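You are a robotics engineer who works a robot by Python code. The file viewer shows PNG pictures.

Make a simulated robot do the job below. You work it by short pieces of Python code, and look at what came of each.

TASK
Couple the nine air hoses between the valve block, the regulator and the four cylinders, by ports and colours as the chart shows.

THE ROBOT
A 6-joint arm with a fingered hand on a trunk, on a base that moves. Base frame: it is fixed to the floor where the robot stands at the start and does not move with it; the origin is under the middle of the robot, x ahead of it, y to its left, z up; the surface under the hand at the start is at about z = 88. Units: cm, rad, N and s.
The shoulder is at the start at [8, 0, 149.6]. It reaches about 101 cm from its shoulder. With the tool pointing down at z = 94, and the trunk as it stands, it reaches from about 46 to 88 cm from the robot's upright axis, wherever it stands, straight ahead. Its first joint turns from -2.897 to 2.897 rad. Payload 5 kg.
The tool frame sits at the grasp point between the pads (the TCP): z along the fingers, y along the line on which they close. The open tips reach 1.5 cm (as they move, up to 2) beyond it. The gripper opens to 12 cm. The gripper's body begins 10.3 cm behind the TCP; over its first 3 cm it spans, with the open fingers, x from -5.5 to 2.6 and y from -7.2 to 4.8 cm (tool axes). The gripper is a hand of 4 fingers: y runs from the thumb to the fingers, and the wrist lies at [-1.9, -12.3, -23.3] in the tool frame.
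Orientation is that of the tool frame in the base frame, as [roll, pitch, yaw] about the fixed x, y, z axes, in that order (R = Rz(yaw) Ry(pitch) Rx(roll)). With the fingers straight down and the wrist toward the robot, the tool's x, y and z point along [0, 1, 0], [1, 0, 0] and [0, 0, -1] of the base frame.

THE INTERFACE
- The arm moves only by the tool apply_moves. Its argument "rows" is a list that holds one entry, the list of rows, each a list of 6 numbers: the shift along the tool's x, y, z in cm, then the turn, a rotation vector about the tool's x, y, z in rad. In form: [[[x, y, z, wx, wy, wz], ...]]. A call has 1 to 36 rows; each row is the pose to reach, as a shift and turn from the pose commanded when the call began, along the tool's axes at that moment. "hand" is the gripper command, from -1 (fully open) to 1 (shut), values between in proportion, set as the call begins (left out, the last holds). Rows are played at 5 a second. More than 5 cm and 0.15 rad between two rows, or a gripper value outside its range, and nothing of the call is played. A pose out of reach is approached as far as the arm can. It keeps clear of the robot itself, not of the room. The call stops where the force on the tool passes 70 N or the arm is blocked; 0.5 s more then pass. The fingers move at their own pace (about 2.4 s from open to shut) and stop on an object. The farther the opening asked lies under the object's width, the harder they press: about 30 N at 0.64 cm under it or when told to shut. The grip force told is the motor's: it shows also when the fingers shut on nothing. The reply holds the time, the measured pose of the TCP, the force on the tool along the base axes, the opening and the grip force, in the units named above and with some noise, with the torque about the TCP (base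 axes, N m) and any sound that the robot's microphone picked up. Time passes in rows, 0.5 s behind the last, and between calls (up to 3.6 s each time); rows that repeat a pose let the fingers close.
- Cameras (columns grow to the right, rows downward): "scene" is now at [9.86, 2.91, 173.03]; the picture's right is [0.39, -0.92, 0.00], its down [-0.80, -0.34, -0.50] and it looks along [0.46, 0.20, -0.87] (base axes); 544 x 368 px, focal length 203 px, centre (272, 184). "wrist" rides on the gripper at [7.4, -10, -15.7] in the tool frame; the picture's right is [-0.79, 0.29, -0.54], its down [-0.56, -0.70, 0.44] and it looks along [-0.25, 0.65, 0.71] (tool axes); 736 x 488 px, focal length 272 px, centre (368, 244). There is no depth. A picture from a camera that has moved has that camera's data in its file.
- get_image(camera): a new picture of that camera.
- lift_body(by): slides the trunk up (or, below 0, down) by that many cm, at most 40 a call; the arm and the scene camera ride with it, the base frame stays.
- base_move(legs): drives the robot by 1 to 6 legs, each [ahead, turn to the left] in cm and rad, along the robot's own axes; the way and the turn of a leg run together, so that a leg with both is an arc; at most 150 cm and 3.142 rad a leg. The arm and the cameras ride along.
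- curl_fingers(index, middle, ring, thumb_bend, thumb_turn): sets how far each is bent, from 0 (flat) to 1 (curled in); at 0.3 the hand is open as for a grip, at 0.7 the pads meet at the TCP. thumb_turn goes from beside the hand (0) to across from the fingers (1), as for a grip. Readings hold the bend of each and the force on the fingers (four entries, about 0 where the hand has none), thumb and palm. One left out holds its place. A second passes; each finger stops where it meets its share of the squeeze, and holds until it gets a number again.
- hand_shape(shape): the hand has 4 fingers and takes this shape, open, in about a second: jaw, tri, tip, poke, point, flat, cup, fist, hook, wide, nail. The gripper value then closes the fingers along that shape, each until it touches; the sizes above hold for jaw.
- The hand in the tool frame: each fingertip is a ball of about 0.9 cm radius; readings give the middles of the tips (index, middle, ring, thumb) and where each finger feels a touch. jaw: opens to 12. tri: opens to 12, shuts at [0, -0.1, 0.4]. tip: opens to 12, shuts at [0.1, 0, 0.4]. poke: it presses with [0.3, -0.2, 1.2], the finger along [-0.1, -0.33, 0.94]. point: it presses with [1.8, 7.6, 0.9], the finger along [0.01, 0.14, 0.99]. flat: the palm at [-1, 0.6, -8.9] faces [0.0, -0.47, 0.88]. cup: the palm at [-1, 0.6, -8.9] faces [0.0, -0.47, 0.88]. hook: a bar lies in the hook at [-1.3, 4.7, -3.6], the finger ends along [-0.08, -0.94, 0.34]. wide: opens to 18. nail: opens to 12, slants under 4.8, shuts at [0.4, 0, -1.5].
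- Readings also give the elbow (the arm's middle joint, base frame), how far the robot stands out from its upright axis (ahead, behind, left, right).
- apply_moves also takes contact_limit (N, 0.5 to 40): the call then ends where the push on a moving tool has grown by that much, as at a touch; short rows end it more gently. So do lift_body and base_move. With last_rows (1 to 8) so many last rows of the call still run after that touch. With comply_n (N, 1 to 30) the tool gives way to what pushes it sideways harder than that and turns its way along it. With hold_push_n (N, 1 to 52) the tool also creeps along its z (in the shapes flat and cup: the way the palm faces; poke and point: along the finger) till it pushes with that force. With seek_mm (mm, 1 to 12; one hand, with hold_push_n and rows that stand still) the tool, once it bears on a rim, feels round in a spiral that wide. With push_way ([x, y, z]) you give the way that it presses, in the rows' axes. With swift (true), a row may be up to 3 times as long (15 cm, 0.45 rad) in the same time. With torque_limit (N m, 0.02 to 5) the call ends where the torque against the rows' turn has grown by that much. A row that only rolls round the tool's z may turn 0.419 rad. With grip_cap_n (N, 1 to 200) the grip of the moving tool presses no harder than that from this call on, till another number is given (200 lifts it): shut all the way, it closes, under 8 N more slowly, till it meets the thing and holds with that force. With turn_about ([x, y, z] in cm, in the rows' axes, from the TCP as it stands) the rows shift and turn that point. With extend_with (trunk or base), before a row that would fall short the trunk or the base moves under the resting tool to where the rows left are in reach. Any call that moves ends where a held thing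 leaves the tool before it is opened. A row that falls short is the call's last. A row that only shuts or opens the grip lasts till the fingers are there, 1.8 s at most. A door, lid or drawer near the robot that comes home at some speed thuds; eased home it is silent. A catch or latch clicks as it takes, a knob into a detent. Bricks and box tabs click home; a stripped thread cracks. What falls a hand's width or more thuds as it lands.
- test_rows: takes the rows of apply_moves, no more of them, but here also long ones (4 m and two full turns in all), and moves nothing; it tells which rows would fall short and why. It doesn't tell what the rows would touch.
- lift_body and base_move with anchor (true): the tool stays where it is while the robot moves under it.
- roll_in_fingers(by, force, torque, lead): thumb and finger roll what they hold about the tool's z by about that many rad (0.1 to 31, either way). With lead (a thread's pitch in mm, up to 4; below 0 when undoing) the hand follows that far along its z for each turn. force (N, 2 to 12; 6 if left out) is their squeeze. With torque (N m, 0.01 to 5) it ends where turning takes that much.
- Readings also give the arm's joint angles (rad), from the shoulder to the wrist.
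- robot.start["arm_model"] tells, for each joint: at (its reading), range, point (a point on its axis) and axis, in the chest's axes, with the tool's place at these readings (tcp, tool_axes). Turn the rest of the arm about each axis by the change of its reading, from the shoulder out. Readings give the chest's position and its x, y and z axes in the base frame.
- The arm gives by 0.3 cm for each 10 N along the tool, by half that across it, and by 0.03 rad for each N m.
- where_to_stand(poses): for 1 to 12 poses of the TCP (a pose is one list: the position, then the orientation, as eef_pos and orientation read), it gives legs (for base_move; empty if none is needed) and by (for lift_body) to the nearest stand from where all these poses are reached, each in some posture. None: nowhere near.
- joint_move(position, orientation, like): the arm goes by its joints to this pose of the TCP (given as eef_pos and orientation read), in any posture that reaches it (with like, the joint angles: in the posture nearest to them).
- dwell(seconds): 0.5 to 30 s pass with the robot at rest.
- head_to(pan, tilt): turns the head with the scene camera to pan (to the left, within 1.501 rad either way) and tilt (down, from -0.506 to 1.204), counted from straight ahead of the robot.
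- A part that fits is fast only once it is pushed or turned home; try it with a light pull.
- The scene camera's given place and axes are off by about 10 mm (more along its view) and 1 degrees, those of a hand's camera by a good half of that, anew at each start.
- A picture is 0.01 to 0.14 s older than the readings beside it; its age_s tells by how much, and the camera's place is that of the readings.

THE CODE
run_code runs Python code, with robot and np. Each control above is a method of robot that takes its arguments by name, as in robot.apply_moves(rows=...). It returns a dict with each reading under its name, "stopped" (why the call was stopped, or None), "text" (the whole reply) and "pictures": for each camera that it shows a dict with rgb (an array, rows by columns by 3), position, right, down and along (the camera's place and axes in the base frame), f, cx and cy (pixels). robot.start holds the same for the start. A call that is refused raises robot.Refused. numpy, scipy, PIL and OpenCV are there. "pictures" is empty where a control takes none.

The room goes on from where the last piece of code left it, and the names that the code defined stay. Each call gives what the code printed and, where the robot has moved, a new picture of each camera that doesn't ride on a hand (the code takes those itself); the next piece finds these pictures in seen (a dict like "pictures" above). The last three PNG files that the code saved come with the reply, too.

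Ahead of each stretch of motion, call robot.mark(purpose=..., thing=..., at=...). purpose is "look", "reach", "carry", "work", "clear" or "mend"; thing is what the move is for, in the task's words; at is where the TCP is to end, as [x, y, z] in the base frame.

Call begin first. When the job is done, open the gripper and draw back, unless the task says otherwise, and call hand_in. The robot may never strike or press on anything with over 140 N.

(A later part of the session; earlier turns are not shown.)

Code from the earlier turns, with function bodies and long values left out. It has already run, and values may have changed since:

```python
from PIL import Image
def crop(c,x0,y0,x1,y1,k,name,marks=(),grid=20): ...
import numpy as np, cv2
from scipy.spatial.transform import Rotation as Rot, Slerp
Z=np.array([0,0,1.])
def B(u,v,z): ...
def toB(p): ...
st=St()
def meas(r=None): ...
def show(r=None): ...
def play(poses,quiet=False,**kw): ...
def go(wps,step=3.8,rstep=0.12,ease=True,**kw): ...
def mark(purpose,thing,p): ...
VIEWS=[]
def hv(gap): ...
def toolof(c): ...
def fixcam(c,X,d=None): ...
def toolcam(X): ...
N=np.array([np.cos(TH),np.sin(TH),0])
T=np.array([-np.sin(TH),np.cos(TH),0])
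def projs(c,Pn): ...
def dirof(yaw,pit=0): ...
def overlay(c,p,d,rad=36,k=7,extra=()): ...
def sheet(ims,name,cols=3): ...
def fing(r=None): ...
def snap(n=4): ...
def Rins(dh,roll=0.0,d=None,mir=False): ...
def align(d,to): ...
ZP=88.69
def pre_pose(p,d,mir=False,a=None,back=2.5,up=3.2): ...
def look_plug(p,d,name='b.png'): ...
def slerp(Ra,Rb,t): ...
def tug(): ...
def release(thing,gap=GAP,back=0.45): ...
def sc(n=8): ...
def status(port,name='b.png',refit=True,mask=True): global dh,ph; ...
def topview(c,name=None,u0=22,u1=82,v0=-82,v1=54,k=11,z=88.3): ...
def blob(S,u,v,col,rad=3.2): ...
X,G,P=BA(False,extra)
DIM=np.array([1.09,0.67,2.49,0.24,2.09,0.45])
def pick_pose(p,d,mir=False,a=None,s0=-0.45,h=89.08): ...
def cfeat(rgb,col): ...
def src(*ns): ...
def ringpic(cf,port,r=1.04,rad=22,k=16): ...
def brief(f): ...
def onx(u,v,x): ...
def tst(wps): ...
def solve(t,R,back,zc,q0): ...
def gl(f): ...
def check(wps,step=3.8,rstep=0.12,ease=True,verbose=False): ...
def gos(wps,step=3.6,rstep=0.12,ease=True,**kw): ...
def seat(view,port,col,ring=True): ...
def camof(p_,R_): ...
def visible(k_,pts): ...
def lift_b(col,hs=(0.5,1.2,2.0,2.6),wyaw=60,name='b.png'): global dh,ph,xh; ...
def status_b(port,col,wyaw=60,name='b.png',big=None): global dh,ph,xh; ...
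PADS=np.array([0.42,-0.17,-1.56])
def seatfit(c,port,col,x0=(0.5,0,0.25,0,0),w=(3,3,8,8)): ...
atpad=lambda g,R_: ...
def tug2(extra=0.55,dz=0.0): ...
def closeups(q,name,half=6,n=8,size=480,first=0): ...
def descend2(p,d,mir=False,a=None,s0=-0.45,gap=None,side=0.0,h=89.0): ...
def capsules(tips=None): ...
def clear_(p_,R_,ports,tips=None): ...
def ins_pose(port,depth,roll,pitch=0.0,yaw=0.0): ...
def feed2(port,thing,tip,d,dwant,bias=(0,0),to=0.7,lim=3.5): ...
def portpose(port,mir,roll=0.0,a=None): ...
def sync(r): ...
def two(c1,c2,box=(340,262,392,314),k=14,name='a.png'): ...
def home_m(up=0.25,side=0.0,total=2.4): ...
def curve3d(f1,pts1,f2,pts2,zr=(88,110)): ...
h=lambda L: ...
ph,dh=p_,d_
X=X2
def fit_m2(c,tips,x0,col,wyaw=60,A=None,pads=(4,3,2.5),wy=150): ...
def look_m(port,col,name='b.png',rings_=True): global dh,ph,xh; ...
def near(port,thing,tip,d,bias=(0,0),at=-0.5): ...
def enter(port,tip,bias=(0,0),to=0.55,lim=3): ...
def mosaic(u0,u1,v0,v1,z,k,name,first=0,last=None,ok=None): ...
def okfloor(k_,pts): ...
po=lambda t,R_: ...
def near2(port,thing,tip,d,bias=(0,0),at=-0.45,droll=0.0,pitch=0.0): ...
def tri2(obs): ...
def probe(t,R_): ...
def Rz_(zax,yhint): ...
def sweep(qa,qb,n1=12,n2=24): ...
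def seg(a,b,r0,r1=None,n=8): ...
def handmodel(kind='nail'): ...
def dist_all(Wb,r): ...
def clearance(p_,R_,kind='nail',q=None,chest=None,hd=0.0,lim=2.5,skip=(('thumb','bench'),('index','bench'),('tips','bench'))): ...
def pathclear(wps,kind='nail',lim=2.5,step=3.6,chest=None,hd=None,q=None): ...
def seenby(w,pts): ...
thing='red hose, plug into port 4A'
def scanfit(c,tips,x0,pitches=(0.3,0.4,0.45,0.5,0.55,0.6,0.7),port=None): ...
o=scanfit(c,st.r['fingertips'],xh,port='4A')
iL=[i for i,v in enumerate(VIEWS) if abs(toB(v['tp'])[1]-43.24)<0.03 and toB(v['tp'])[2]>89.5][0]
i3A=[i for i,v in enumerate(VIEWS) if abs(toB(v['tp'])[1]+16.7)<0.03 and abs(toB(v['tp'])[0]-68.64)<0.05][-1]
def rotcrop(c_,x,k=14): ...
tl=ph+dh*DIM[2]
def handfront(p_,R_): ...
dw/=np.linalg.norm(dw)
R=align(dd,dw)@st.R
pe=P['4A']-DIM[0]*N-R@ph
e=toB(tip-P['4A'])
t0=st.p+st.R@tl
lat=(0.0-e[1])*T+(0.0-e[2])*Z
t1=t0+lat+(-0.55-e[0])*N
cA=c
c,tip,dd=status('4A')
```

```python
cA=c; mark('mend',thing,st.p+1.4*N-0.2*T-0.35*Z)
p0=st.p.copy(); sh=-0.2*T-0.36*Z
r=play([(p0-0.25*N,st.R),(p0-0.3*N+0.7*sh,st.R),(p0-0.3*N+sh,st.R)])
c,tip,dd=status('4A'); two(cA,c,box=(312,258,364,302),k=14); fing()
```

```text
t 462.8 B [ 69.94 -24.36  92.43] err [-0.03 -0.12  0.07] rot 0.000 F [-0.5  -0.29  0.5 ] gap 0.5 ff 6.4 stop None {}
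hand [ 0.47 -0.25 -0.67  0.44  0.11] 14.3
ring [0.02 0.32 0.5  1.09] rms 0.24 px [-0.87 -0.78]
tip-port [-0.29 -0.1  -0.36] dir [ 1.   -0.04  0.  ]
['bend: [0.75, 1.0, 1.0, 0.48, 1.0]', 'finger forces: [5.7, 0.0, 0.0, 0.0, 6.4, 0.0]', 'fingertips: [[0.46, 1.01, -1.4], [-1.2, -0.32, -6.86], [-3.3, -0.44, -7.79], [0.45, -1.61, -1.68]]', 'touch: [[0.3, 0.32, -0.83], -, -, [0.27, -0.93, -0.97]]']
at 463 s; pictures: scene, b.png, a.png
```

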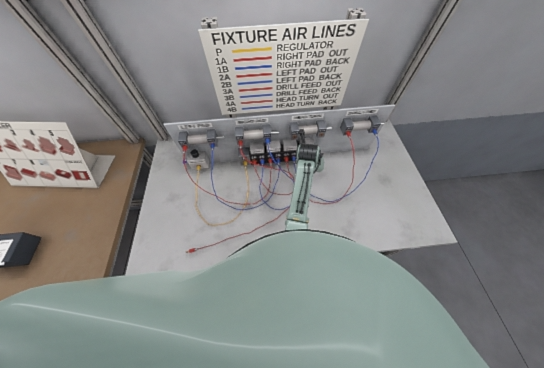

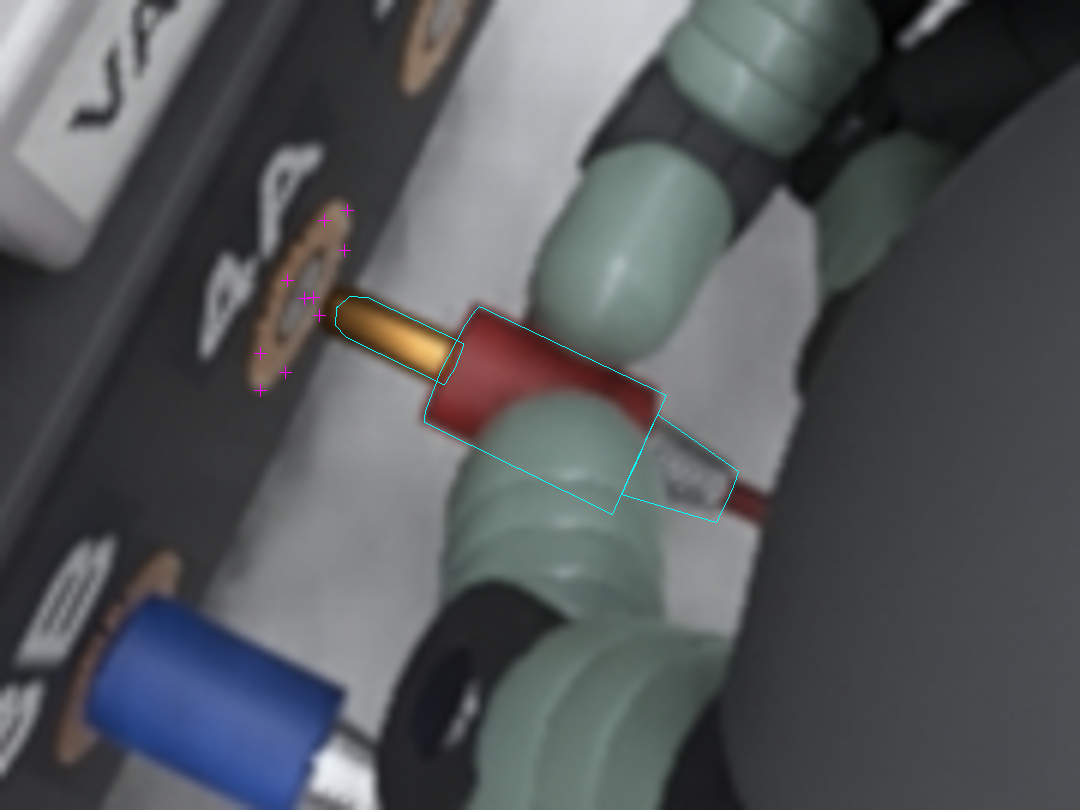

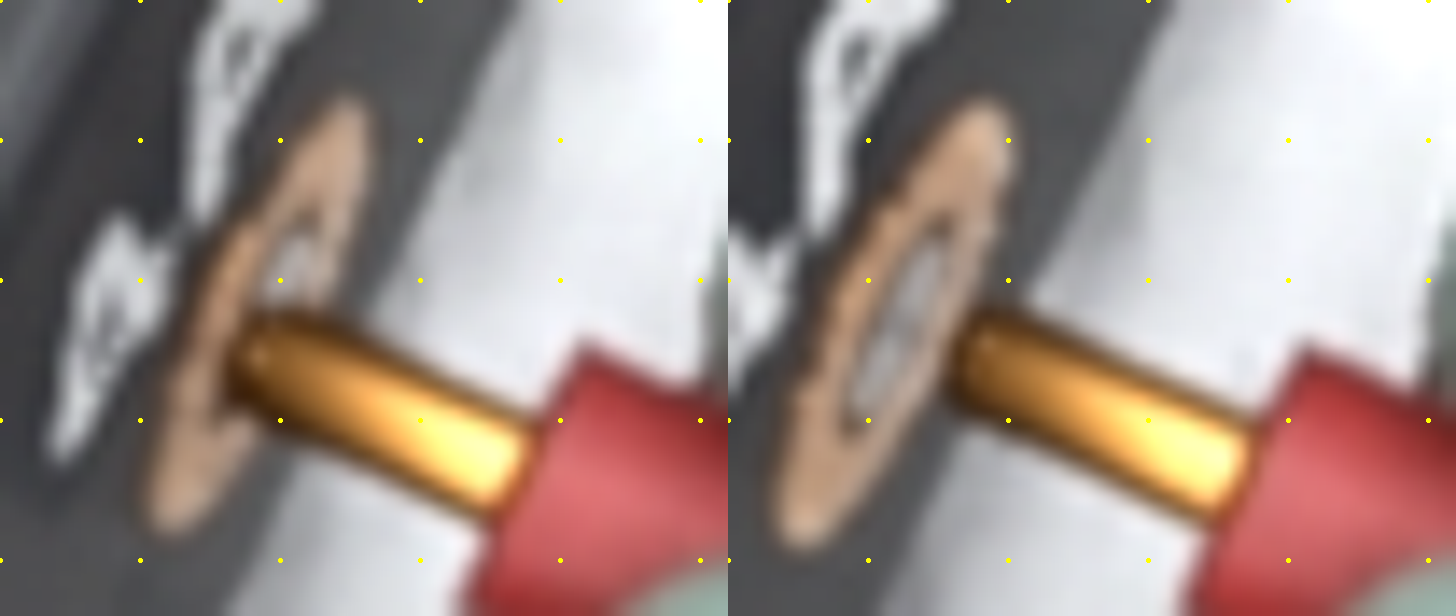

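```python
cA=c; p0=st.p.copy(); m0=meas()[0]; mark('work',thing,p0+1.7*N)
r=play([(p0+s*N-0.07*T*min(s/0.3,1),st.R) for s in (0.15,0.3,0.45,0.6)],contact_limit=2.5); fing(); print('moved',toB(meas()[0]-m0))
c,tip,dd=status('4A'); two(cA,c,box=(312,258,364,302),k=14)
```

```text
t 463.9 B [ 70.56 -24.34  92.26] err [-0.01 -0.03 -0.1 ] rot 0.000 F [ 0.1  0.4 -1.2] gap 0.49 ff 6.8 stop None {}
['bend: [0.75, 1.0, 1.0, 0.48, 1.0]', 'finger forces: [6.0, 0.0, 0.0, 0.0, 6.2, 0.0]', 'fingertips: [[0.46, 1.01, -1.4], [-1.2, -0.32, -6.86], [-3.3, -0.44, -7.79], [0.45, -1.61, -1.68]]', 'touch: [[0.43, 0.21, -0.88], -, -, [0.2, -0.82, -1.1]]']
moved [ 0.62  0.03 -0.17]
hand [ 0.45 -0.25 -0.68  0.44  0.09] 15.8
ring [ 0.1   0.58 -0.    1.09] rms 0.54 px [-1.79 -0.44]
tip-port [ 0.28 -0.03 -0.51] dir [ 1.   -0.02 -0.  ]
at 464 s; pictures: scene, b.png, a.png
```

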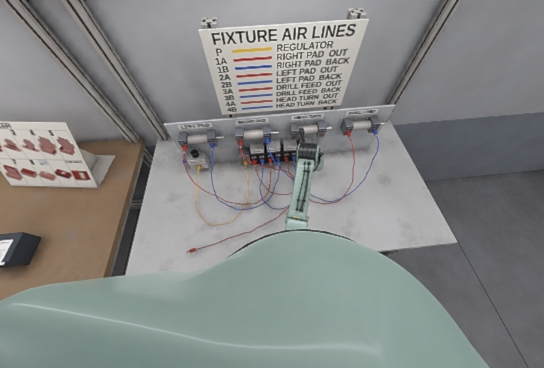

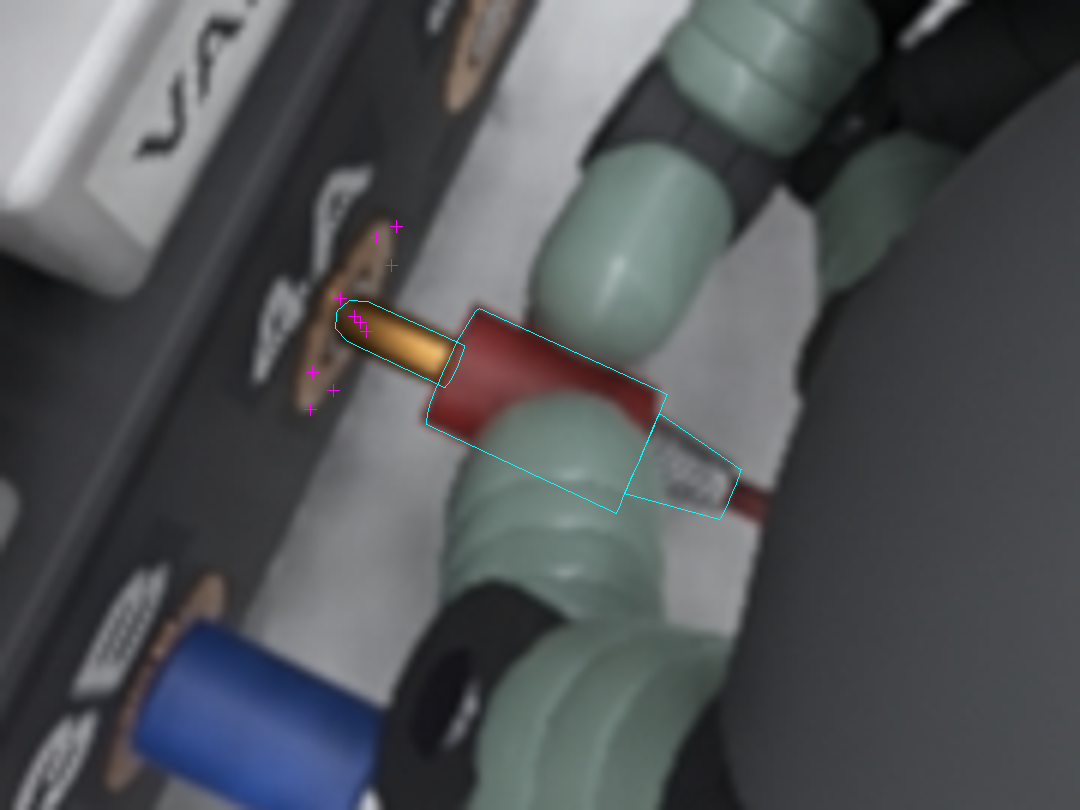

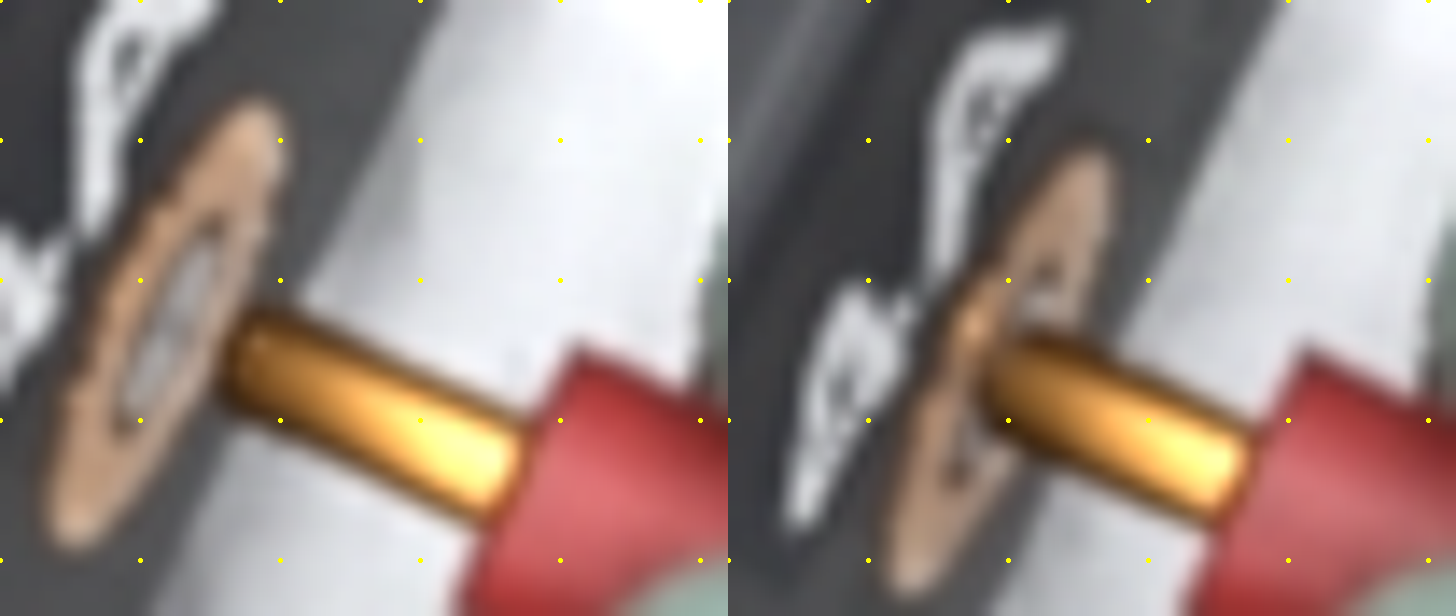

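```python
cA=c; p0=st.p.copy(); m0=meas()[0]
r=play([(p0+s*N+z*Z,st.R) for s,z in ((0.12,0.0),(0.22,0.03),(0.3,0.12),(0.36,0.22),(0.4,0.3))],contact_limit=4.5); fing(); print('moved',toB(meas()[0]-m0))
c,tip,dd=status('4A'); two(cA,c,box=(312,258,364,302),k=14)
```

```text
t 465.2 B [ 70.77 -24.54  92.61] err [-0.2  -0.23 -0.05] rot 0.001 F [-3.91 -0.48 -1.7 ] gap 0.49 ff 15.0 stop None {}
['bend: [0.75, 1.0, 1.0, 0.48, 1.0]', 'finger forces: [12.2, 0.0, 0.1, 0.0, 11.5, 0.1]', 'fingertips: [[0.46, 1.01, -1.4], [-1.2, -0.32, -6.86], [-3.3, -0.44, -7.79], [0.29, -1.57, -1.68]]', 'touch: [[0.21, 0.43, -0.83], -, -, [0.04, -0.88, -0.74]]']
moved [ 0.21 -0.2   0.35]
hand [ 0.35 -0.23 -0.65  0.48  0.04] 14.7
ring [-0.05  0.07 -0.    1.14] rms 0.43 px [ 0.23 -0.94]
tip-port [ 0.4  -0.09 -0.29] dir [ 1.    0.04 -0.01]
at 465 s; pictures: scene, b.png, a.png
```

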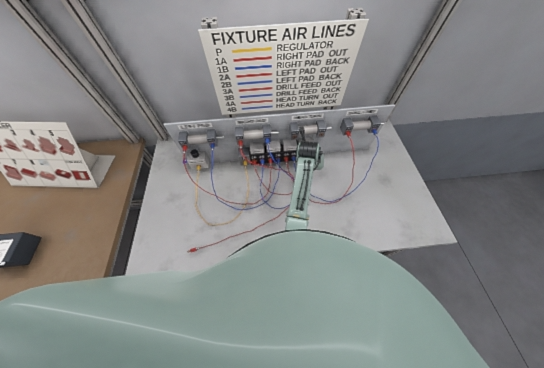

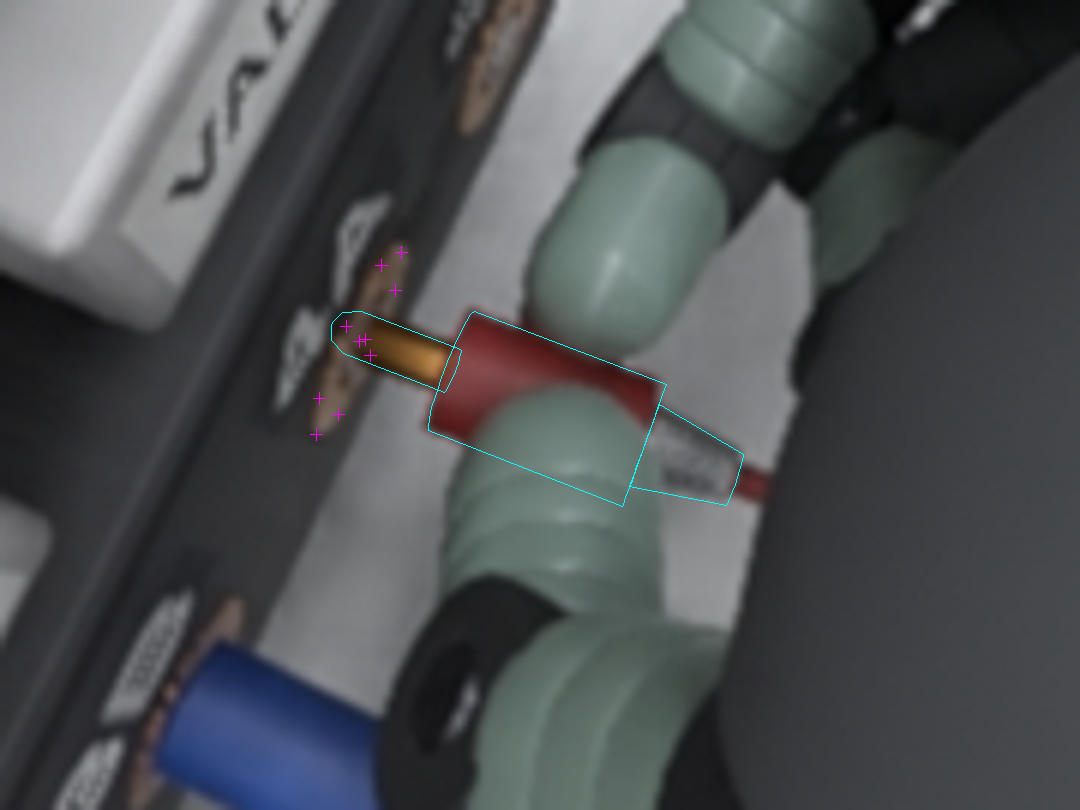

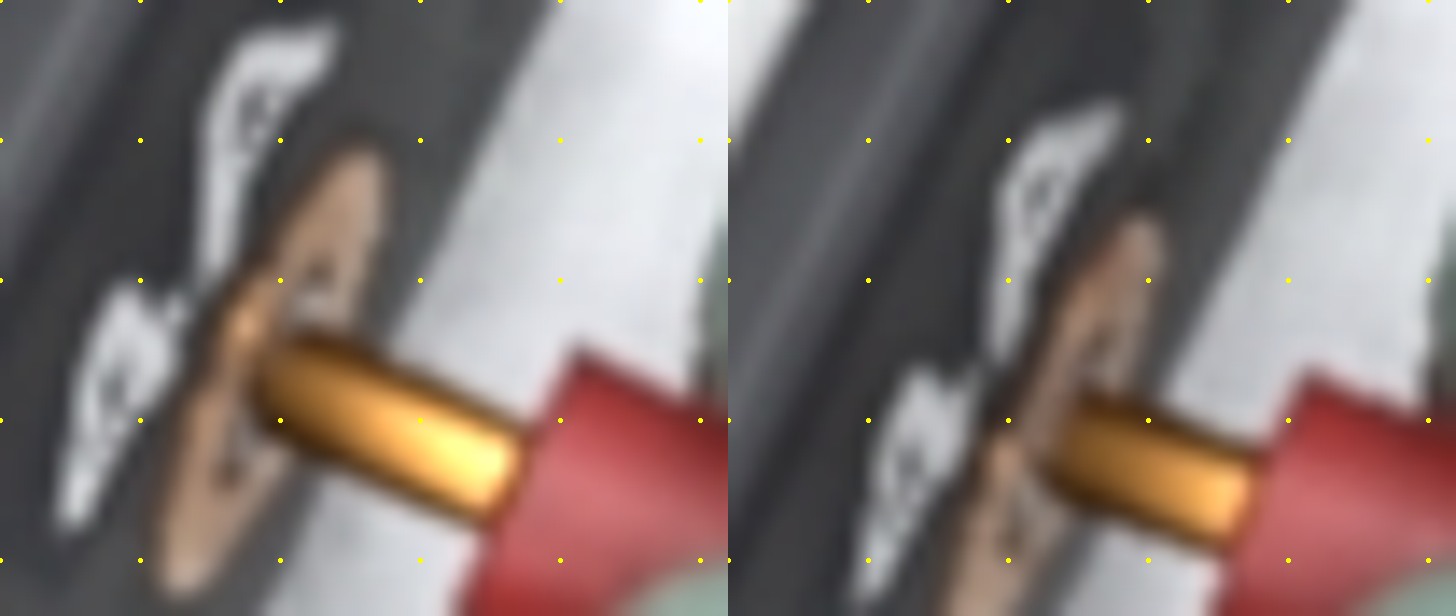

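```python
p0=st.p.copy(); m0=meas()[0]
rows=[(p0+s*N+z*Z+y*T,st.R) for s,z,y in ((0.1,-0.06,0.06),(0.3,-0.12,0.1),(0.55,-0.15,0.12),(0.8,-0.15,0.12),(1.05,-0.15,0.12),(1.3,-0.15,0.12),(1.55,-0.15,0.12),(1.75,-0.15,0.12))]
r=play(rows,hand=1,grip_cap_n=24); fing(); print('moved',toB(meas()[0]-m0))
c=snap(4); crop(c,300,230,420,340,7,'b.png')
```

```text
t 467.1 B [ 72.05 -24.33  92.46] err [-0.67 -0.14 -0.05] rot 0.004 F [-15.13  -1.42  -0.2 ] gap 0.32 ff 24.4 stop None {}
['bend: [0.75, 1.0, 1.0, 0.48, 1.0]', 'finger forces: [25.9, 0.0, 0.0, 0.0, 23.6, 0.1]', 'fingertips: [[0.46, 1.01, -1.4], [-1.2, -0.32, -6.86], [-3.3, -0.44, -7.79], [0.07, -1.52, -1.76]]', 'touch: [[0.25, 0.38, -0.73], -, -, [0.01, -0.89, -1.02]]']
moved [ 1.28  0.21 -0.15]
at 467 s; pictures: scene, b.png
```

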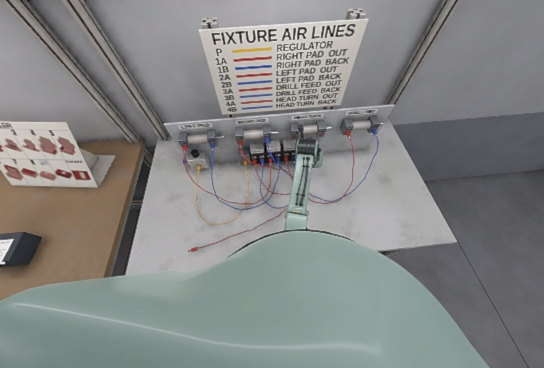

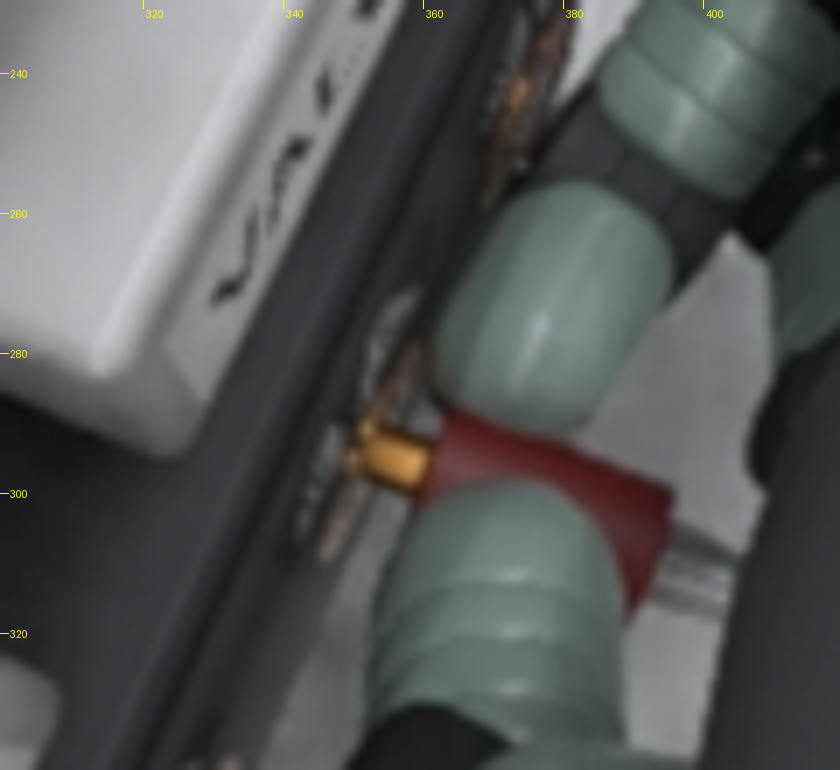

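```python
mark('mend','red hose at 4A, grip anew',meas()[0]-1.2*N)
pm,Rm=meas(); st.p,st.R=st.p,st.R
pb=st.p-0.85*N
r=play([(pb+0.3*N,st.R),(pb,st.R)]); 
r=play([(pb,st.R)]*3,hand=hv(1.9)); fing()
c=snap(8); p_,d_,im=seatfit(c,'4A','r',x0=(0.7,0,0,0,0)); im.save('b.png')
```

```text
t 468.1 B [ 71.79 -24.45  92.41] err [-0.08 -0.26 -0.1 ] rot 0.001 F [-0.56  0.65 -0.4 ] gap 0.32 ff 13.0 stop None {}
t 469.7 B [ 71.77 -24.46  92.39] err [-0.1  -0.27 -0.12] rot 0.003 F [0.28 0.3  0.1 ] gap 2.13 ff 0.1 stop None {}
['bend: [0.72, 0.93, 0.95, 0.48, 1.0]', 'finger forces: [0.0, 0.0, 0.1, 0.0, 0.0, 0.0]', 'fingertips: [[0.34, 1.91, -1.53], [-1.06, -0.32, -5.58], [-3.27, -0.77, -6.52], [0.37, -2.02, -1.57]]']
seat [ 0.82 -0.02 -0.04 -0.05 -0.09] 17.0
at 470 s; pictures: scene, b.png
```

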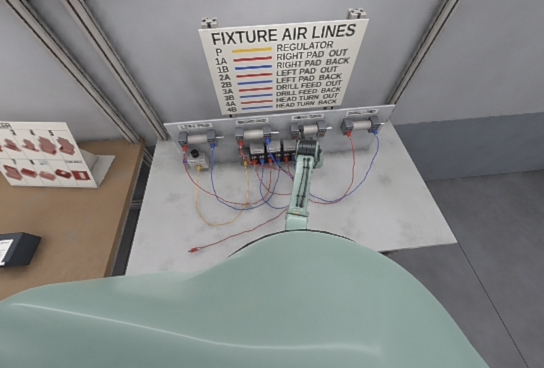

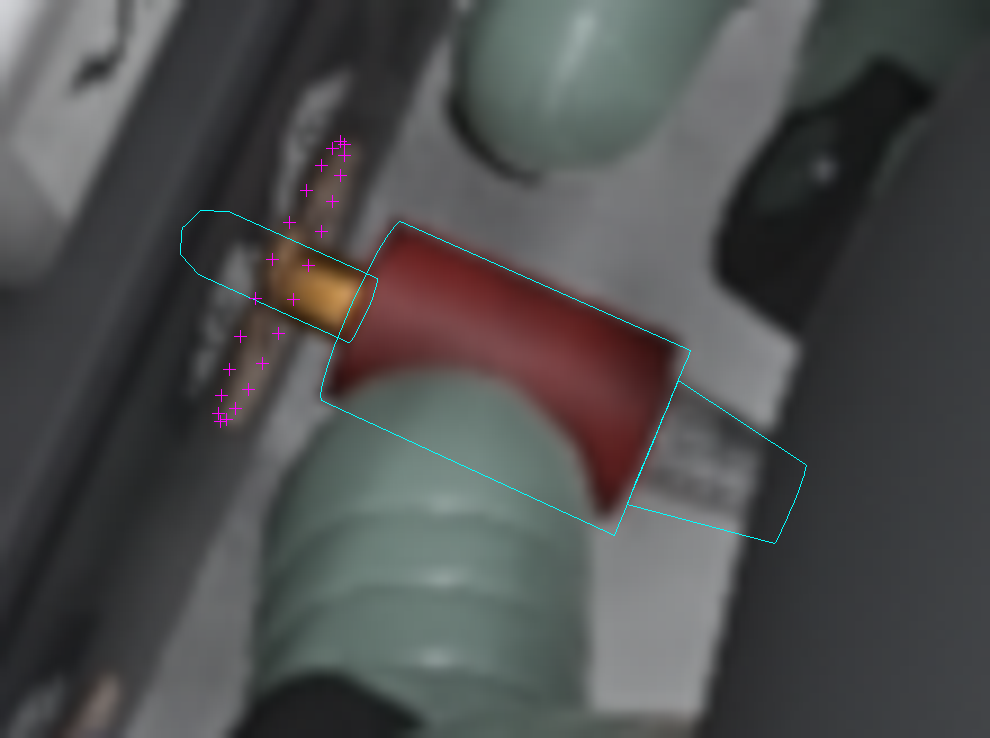

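```python
tp,tR=toolof(c); pm,Rm=meas(); print('pads vs port',toB(tp+tR@PADS-P['4A']),'read',toB(pm+Rm@PADS-P['4A']))
d0=np.array([np.cos(0.55)*np.cos(-0.05),np.sin(-0.05),np.sin(0.55)*np.cos(-0.05)])
Rg=Rins(d0,0.36); upv=-Rg@np.array([-np.sin(0.55),0,np.cos(0.55)])
g=P['4A']+(0.85-DIM[2]-0.62)*N+0.22*upv-0.03*T
tg_,_=atpad(g,Rg); print('move',toB(tg_-pm),Rot.from_matrix(Rm.T@Rg).as_rotvec().round(2),clear_(tg_,Rg,['3B']))
st.p,st.R=pm,Rm; g0=pm+Rm@PADS
r=play([atpad(g0+(g-g0)*s,slerp(Rm,Rg,s)) for s in (0.35,0.75,1.0)]); fing()
c=snap(8); tp,tR=toolof(c); print('pads vs goal',toB(tp+tR@PADS-g)); p_,d_,im=seatfit(c,'4A','r',x0=(0.8,0,0,0,0)); im.save('b.png')
```

```text
pads vs port [-1.43 -0.48  0.35] read [-1.38 -0.58  0.38]
move [-0.75  0.38 -0.16] [-0.08  0.1   0.1 ] {'th': 0.26, 'ix': 4.39, 'md': 3.91}
t 470.8 B [ 71.08 -23.99  92.39] err [0.06 0.08 0.16] rot 0.006 F [-0.29  0.73  0.  ] gap 2.06 ff 0.1 stop None {}
['bend: [0.72, 0.93, 0.95, 0.48, 1.0]', 'finger forces: [0.0, 0.0, 0.0, 0.0, 0.0, 0.1]', 'fingertips: [[0.34, 1.91, -1.53], [-1.06, -0.32, -5.58], [-3.27, -0.77, -6.52], [0.37, -2.02, -1.57]]']
pads vs goal [0.06 0.21 0.07]
seat [ 0.89  0.02 -0.04 -0.04 -0.01] 10.9
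at 471 s; pictures: scene, b.png
```

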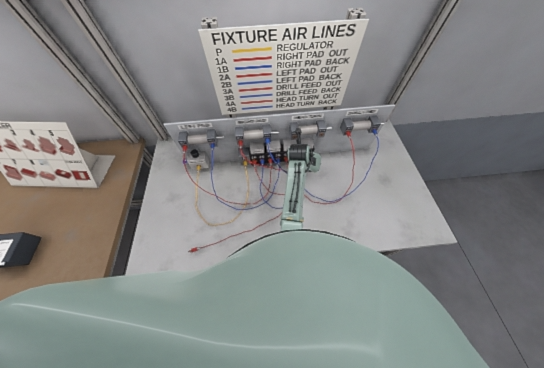

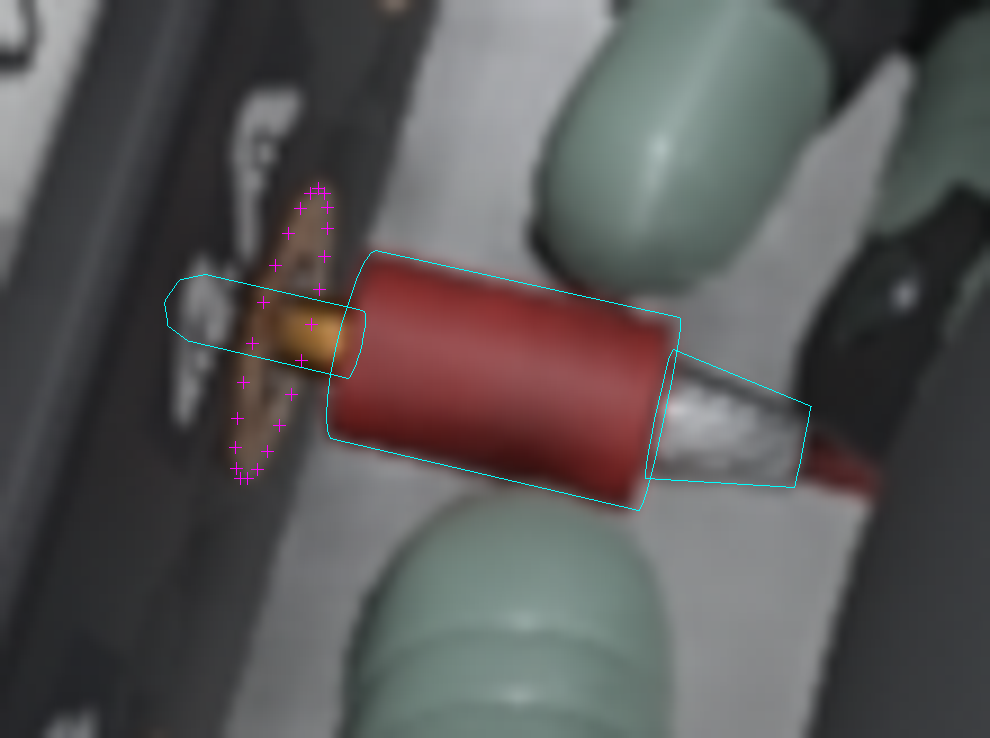

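```python
pt=tR.T@(p_-tp); dt=tR.T@d_; print(pt,dt)
kk=toolcam(X); print('plug px',projs(kk,[pt]),'nominal px',projs(kk,[np.array([0.72,-0.2,-0.88])]))
iD=[i for i,v in enumerate(VIEWS) if abs(toB(v['tp'])[1]+53.69)<0.03][0]
two(VIEWS[iD],c,box=(335,255,410,325),k=9)
```

```text
[ 0.86  0.03 -1.12] [ 0.83 -0.06  0.55]
plug px [[364.74 290.58]] nominal px [[363.29 295.97]]
at 471 s; pictures: a.png
```

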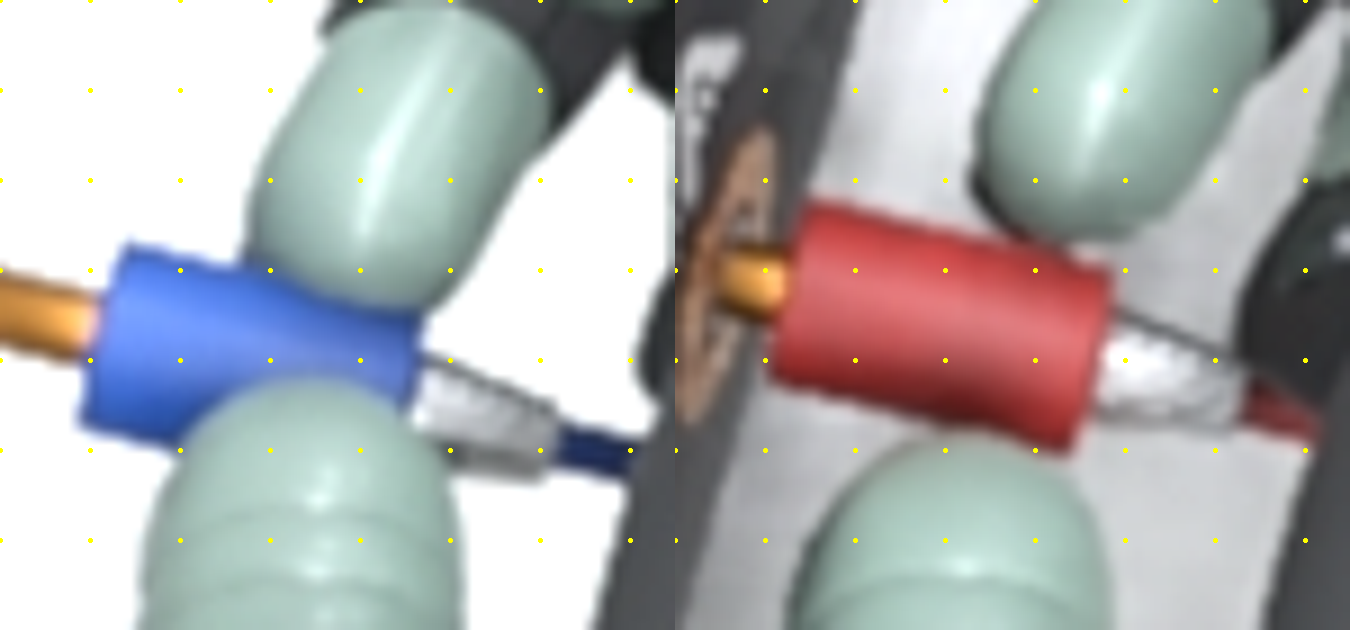

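```python
p0=st.p+st.R@np.array([0.03,0.2,-0.06]); R0=st.R.copy()
r=play([(p0,R0)]*2)
r=play([(p0,R0)]*3,hand=1,grip_cap_n=30); fing()
m0=meas()[0]; mark('work',thing,p0+0.6*N)
r=play([(p0+s*N,R0) for s in (0.15,0.4,0.7,1.0,1.3,1.55)]); fing(); print('moved',toB(meas()[0]-m0))
c=snap(4); crop(c,300,230,420,340,7,'b.png')
```

```text
t 471.3 B [ 71.01 -24.15  92.27] err [0.01 0.14 0.05] rot 0.004 F [ 0.27  0.08 -0.2 ] gap 2.06 ff 0.1 stop None {}
t 473.2 B [ 71.   -24.16  92.27] err [-0.    0.13  0.05] rot 0.004 F [-0.82 -1.49 -0.5 ] gap 0.61 ff 15.3 stop None {}
['bend: [0.74, 1.0, 1.0, 0.48, 1.0]', 'finger forces: [12.3, 0.0, 0.1, 0.0, 11.2, 0.1]', 'fingertips: [[0.49, 1.11, -1.53], [-1.13, -0.32, -6.83], [-3.24, -0.55, -7.7], [0.32, -1.55, -1.68]]', 'touch: [[0.37, 0.45, -1.16], -, -, [0.25, -0.77, -1.33]]']
t 474.7 B [ 71.74 -24.12  92.39] err [-0.81  0.17  0.17] rot 0.007 F [-18.53   1.12   1.9 ] gap 0.65 ff 30.1 stop None {'heard': 'snap'}
['bend: [0.74, 1.0, 1.0, 0.48, 1.0]', 'finger forces: [27.9, 0.0, 0.0, 0.0, 28.4, 0.0]', 'fingertips: [[0.49, 1.11, -1.53], [-1.01, -0.29, -7.0], [-3.33, -0.5, -7.89], [0.15, -1.46, -1.69]]', 'touch: [[0.37, 0.54, -0.92], -, -, [0.42, -0.82, -1.04]]', 'heard: snap']
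moved [0.74 0.04 0.12]
at 475 s; pictures: scene, b.png
```

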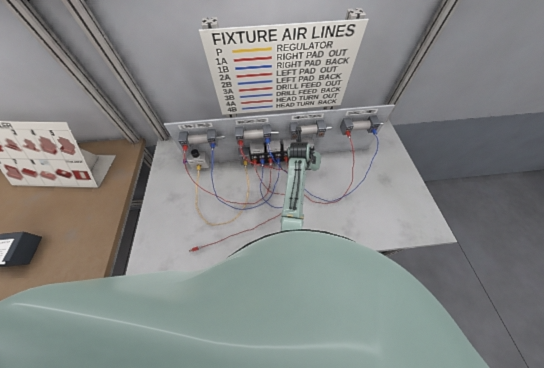

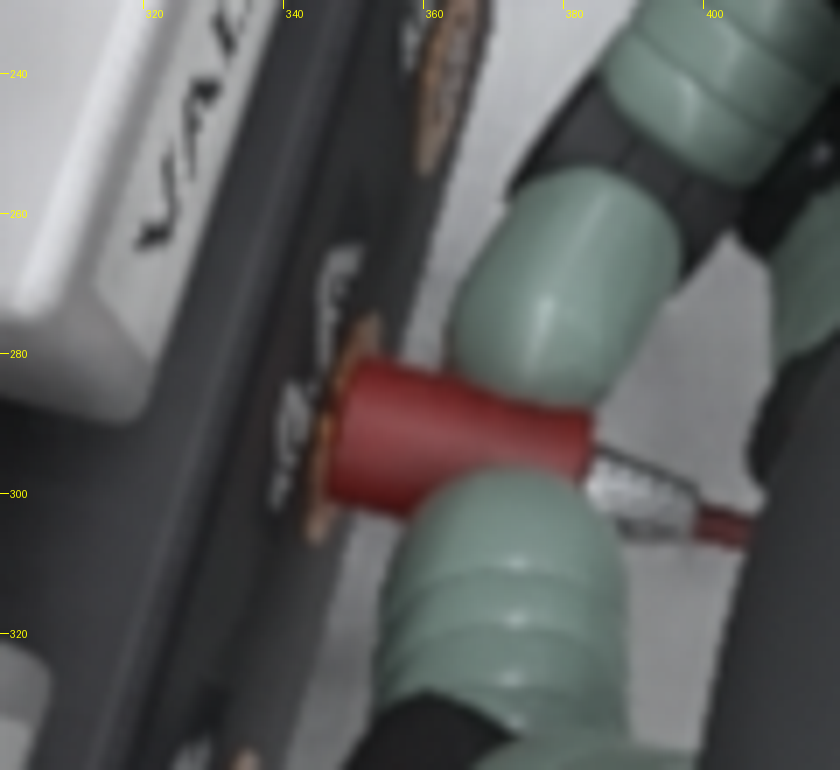

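```python
mark('work','red hose at port 4A, light pull',st.p-1.4*N)
r=tug2(extra=0.36); fing()
c=snap(4); crop(c,300,230,420,340,7,'b.png')
if toB(r['wrist_force'])[0]>3:
    release('red hose at port 4A',gap=1.9,back=0.45); show(); fing()
    S=sc(8); topview(S,'a.png')
```

```text
t 475.7 B [ 71.55 -24.06  92.33] err [0.45 0.23 0.11] rot 0.004 F [9.47 0.64 0.  ] gap 0.49 ff 30.1 stop None {}
['bend: [0.74, 1.0, 1.0, 0.48, 1.0]', 'finger forces: [26.3, 0.0, 0.0, 0.1, 25.2, 0.0]', 'fingertips: [[0.47, 1.13, -1.35], [-1.01, -0.29, -7.0], [-3.33, -0.5, -7.89], [0.27, -1.55, -1.75]]', 'touch: [[0.47, 0.55, -0.98], -, -, [0.39, -0.84, -1.11]]']
gap 2.03
t 477.0 B [ 71.57 -24.11  92.37] err [0. 0. 0.] rot 0.000 F [ 0.22 -0.01 -0.7 ] gap 2.03 ff 0.1 stop None {}
['bend: [0.72, 0.95, 0.97, 0.48, 1.0]', 'finger forces: [0.0, 0.0, 0.0, 0.0, 0.0, 0.0]', 'fingertips: [[0.42, 2.08, -1.4], [-1.17, -0.51, -5.97], [-3.26, -0.85, -7.03], [0.38, -2.09, -1.52]]']
at 477 s; pictures: scene, b.png, a.png
```

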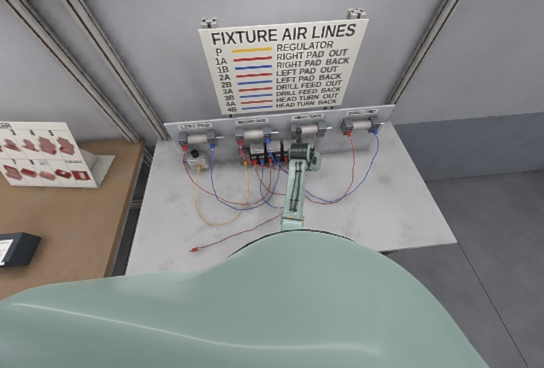

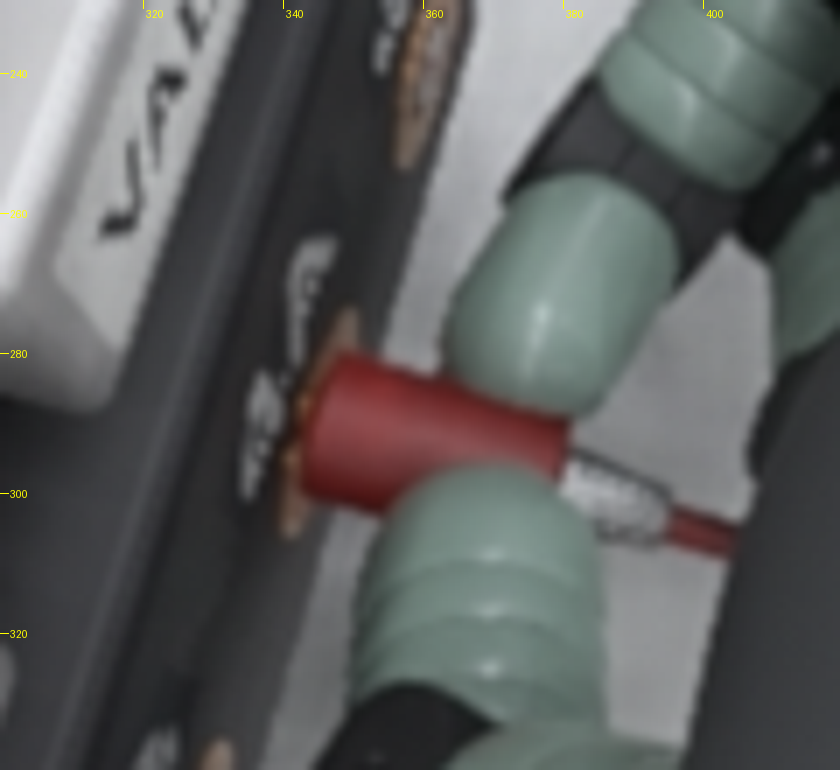

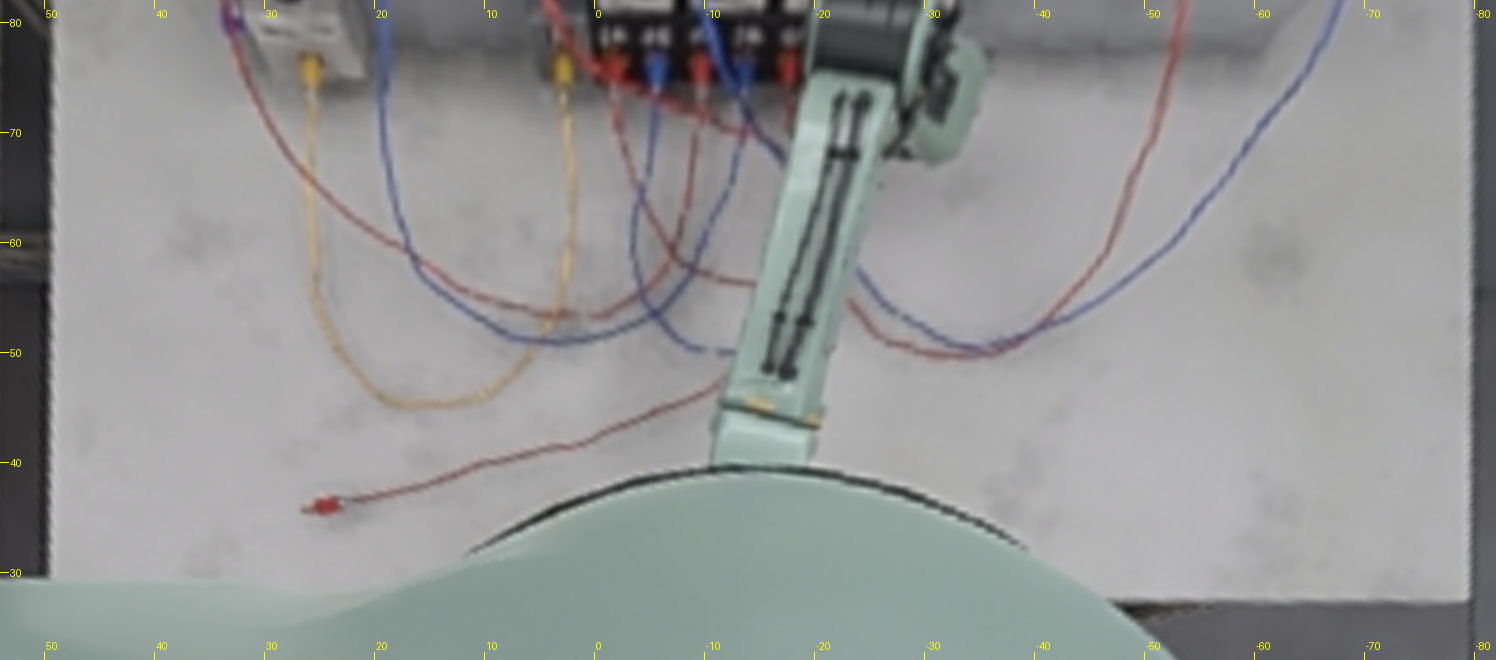

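```python
b_=blob(S,36,24.3,'r'); print(b_); pL=B(b_[0],b_[1],ZP); dL=dirof(1.76)
preL=pre_pose(pL,dL); tL=pick_pose(pL,dL,False,None,-0.5); R0=st.R.copy()
cands=[[(st.p-0.8*N+2.6*Z,R0),(B(61,-21,102),slerp(R0,preL[1],0.05)),(B(55,-2,107),slerp(R0,preL[1],0.38)),(B(45,17,100),slerp(R0,preL[1],0.8)),preL],
       [(st.p-0.8*N+2.6*Z,R0),(B(61,-21,103),slerp(R0,preL[1],0.05)),(B(57,-2,108),slerp(R0,preL[1],0.38)),(B(46,20,101),slerp(R0,preL[1],0.8)),preL]]
for wps in cands:
    if check(wps+[tL]):
        mark('reach','red hose of 4A, free plug',tL[0])
        r=go(wps,step=3.6,hand=hv(2.5))
        c,p,d=look_plug(pL,dL); break
```

```text
[35.98 24.21 88.69]
rows 23 qmin [-1.3  -0.45  1.63 -0.24 -1.7   0.67] qmax [-0.22  0.27  2.47  0.07 -0.83  1.61] err 0.0 elbow zmin 106 umax 26
t 482.0 B [36.69 21.84 90.76] err [0.1  0.06 0.  ] rot 0.003 F [-0.77 -0.15 -0.5 ] gap 2.47 ff 0.0 stop None {}
plug [36.07 24.3   1.78 -0.  ] cost 2.1 moved [0.1  0.09 0.  ]
at 482 s; pictures: scene, b.png
```

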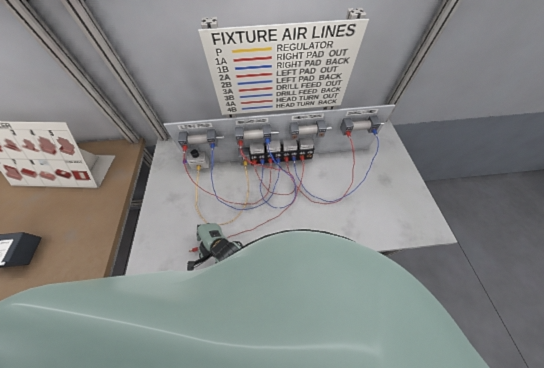

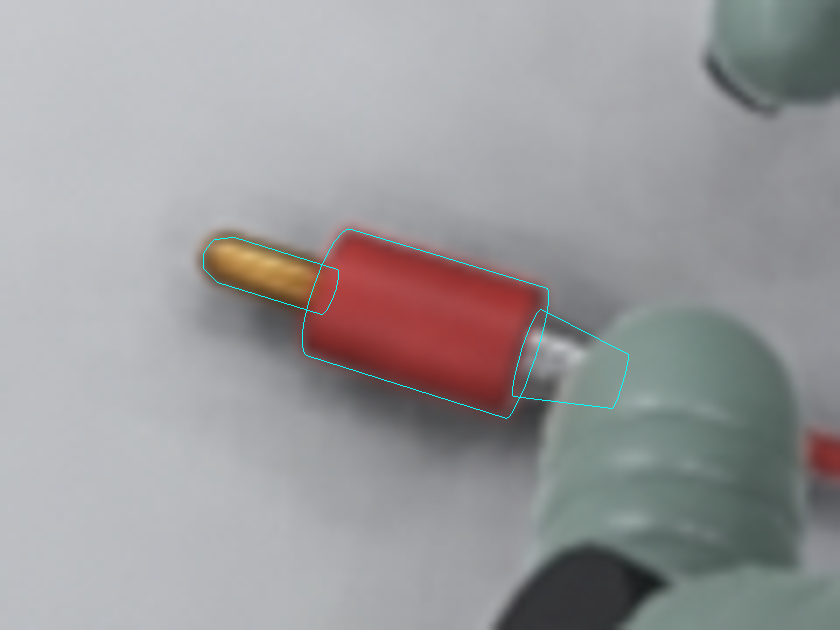

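```python
r=descend2(p,d,False,None,s0=-0.52,h=88.8)
c=snap(4); sheet([overlay(fixcam(c,X),p,d,rad=50,k=9)],'b.png')
```

```text
t 483.4 B [36.13 24.19 87.64] err [-0.1  -0.07  0.36] rot 0.003 F [0.42 1.6  3.7 ] gap 2.5 ff 0.0 stop None {}
['bend: [0.72, 0.93, 0.95, 0.48, 1.0]', 'finger forces: [1.4, 0.0, 0.0, 0.0, 2.0, 0.0]', 'fingertips: [[0.41, 2.19, -1.48], [-1.05, -0.4, -5.63], [-3.33, -0.82, -6.52], [0.29, -2.26, -1.66]]', 'touch: [[-0.16, 1.63, -0.7], -, -, [-0.22, -2.46, -0.64]]']
pinch vs plug: along -0.57 left 0.11 z 89.16
at 483 s; pictures: scene, b.png
```

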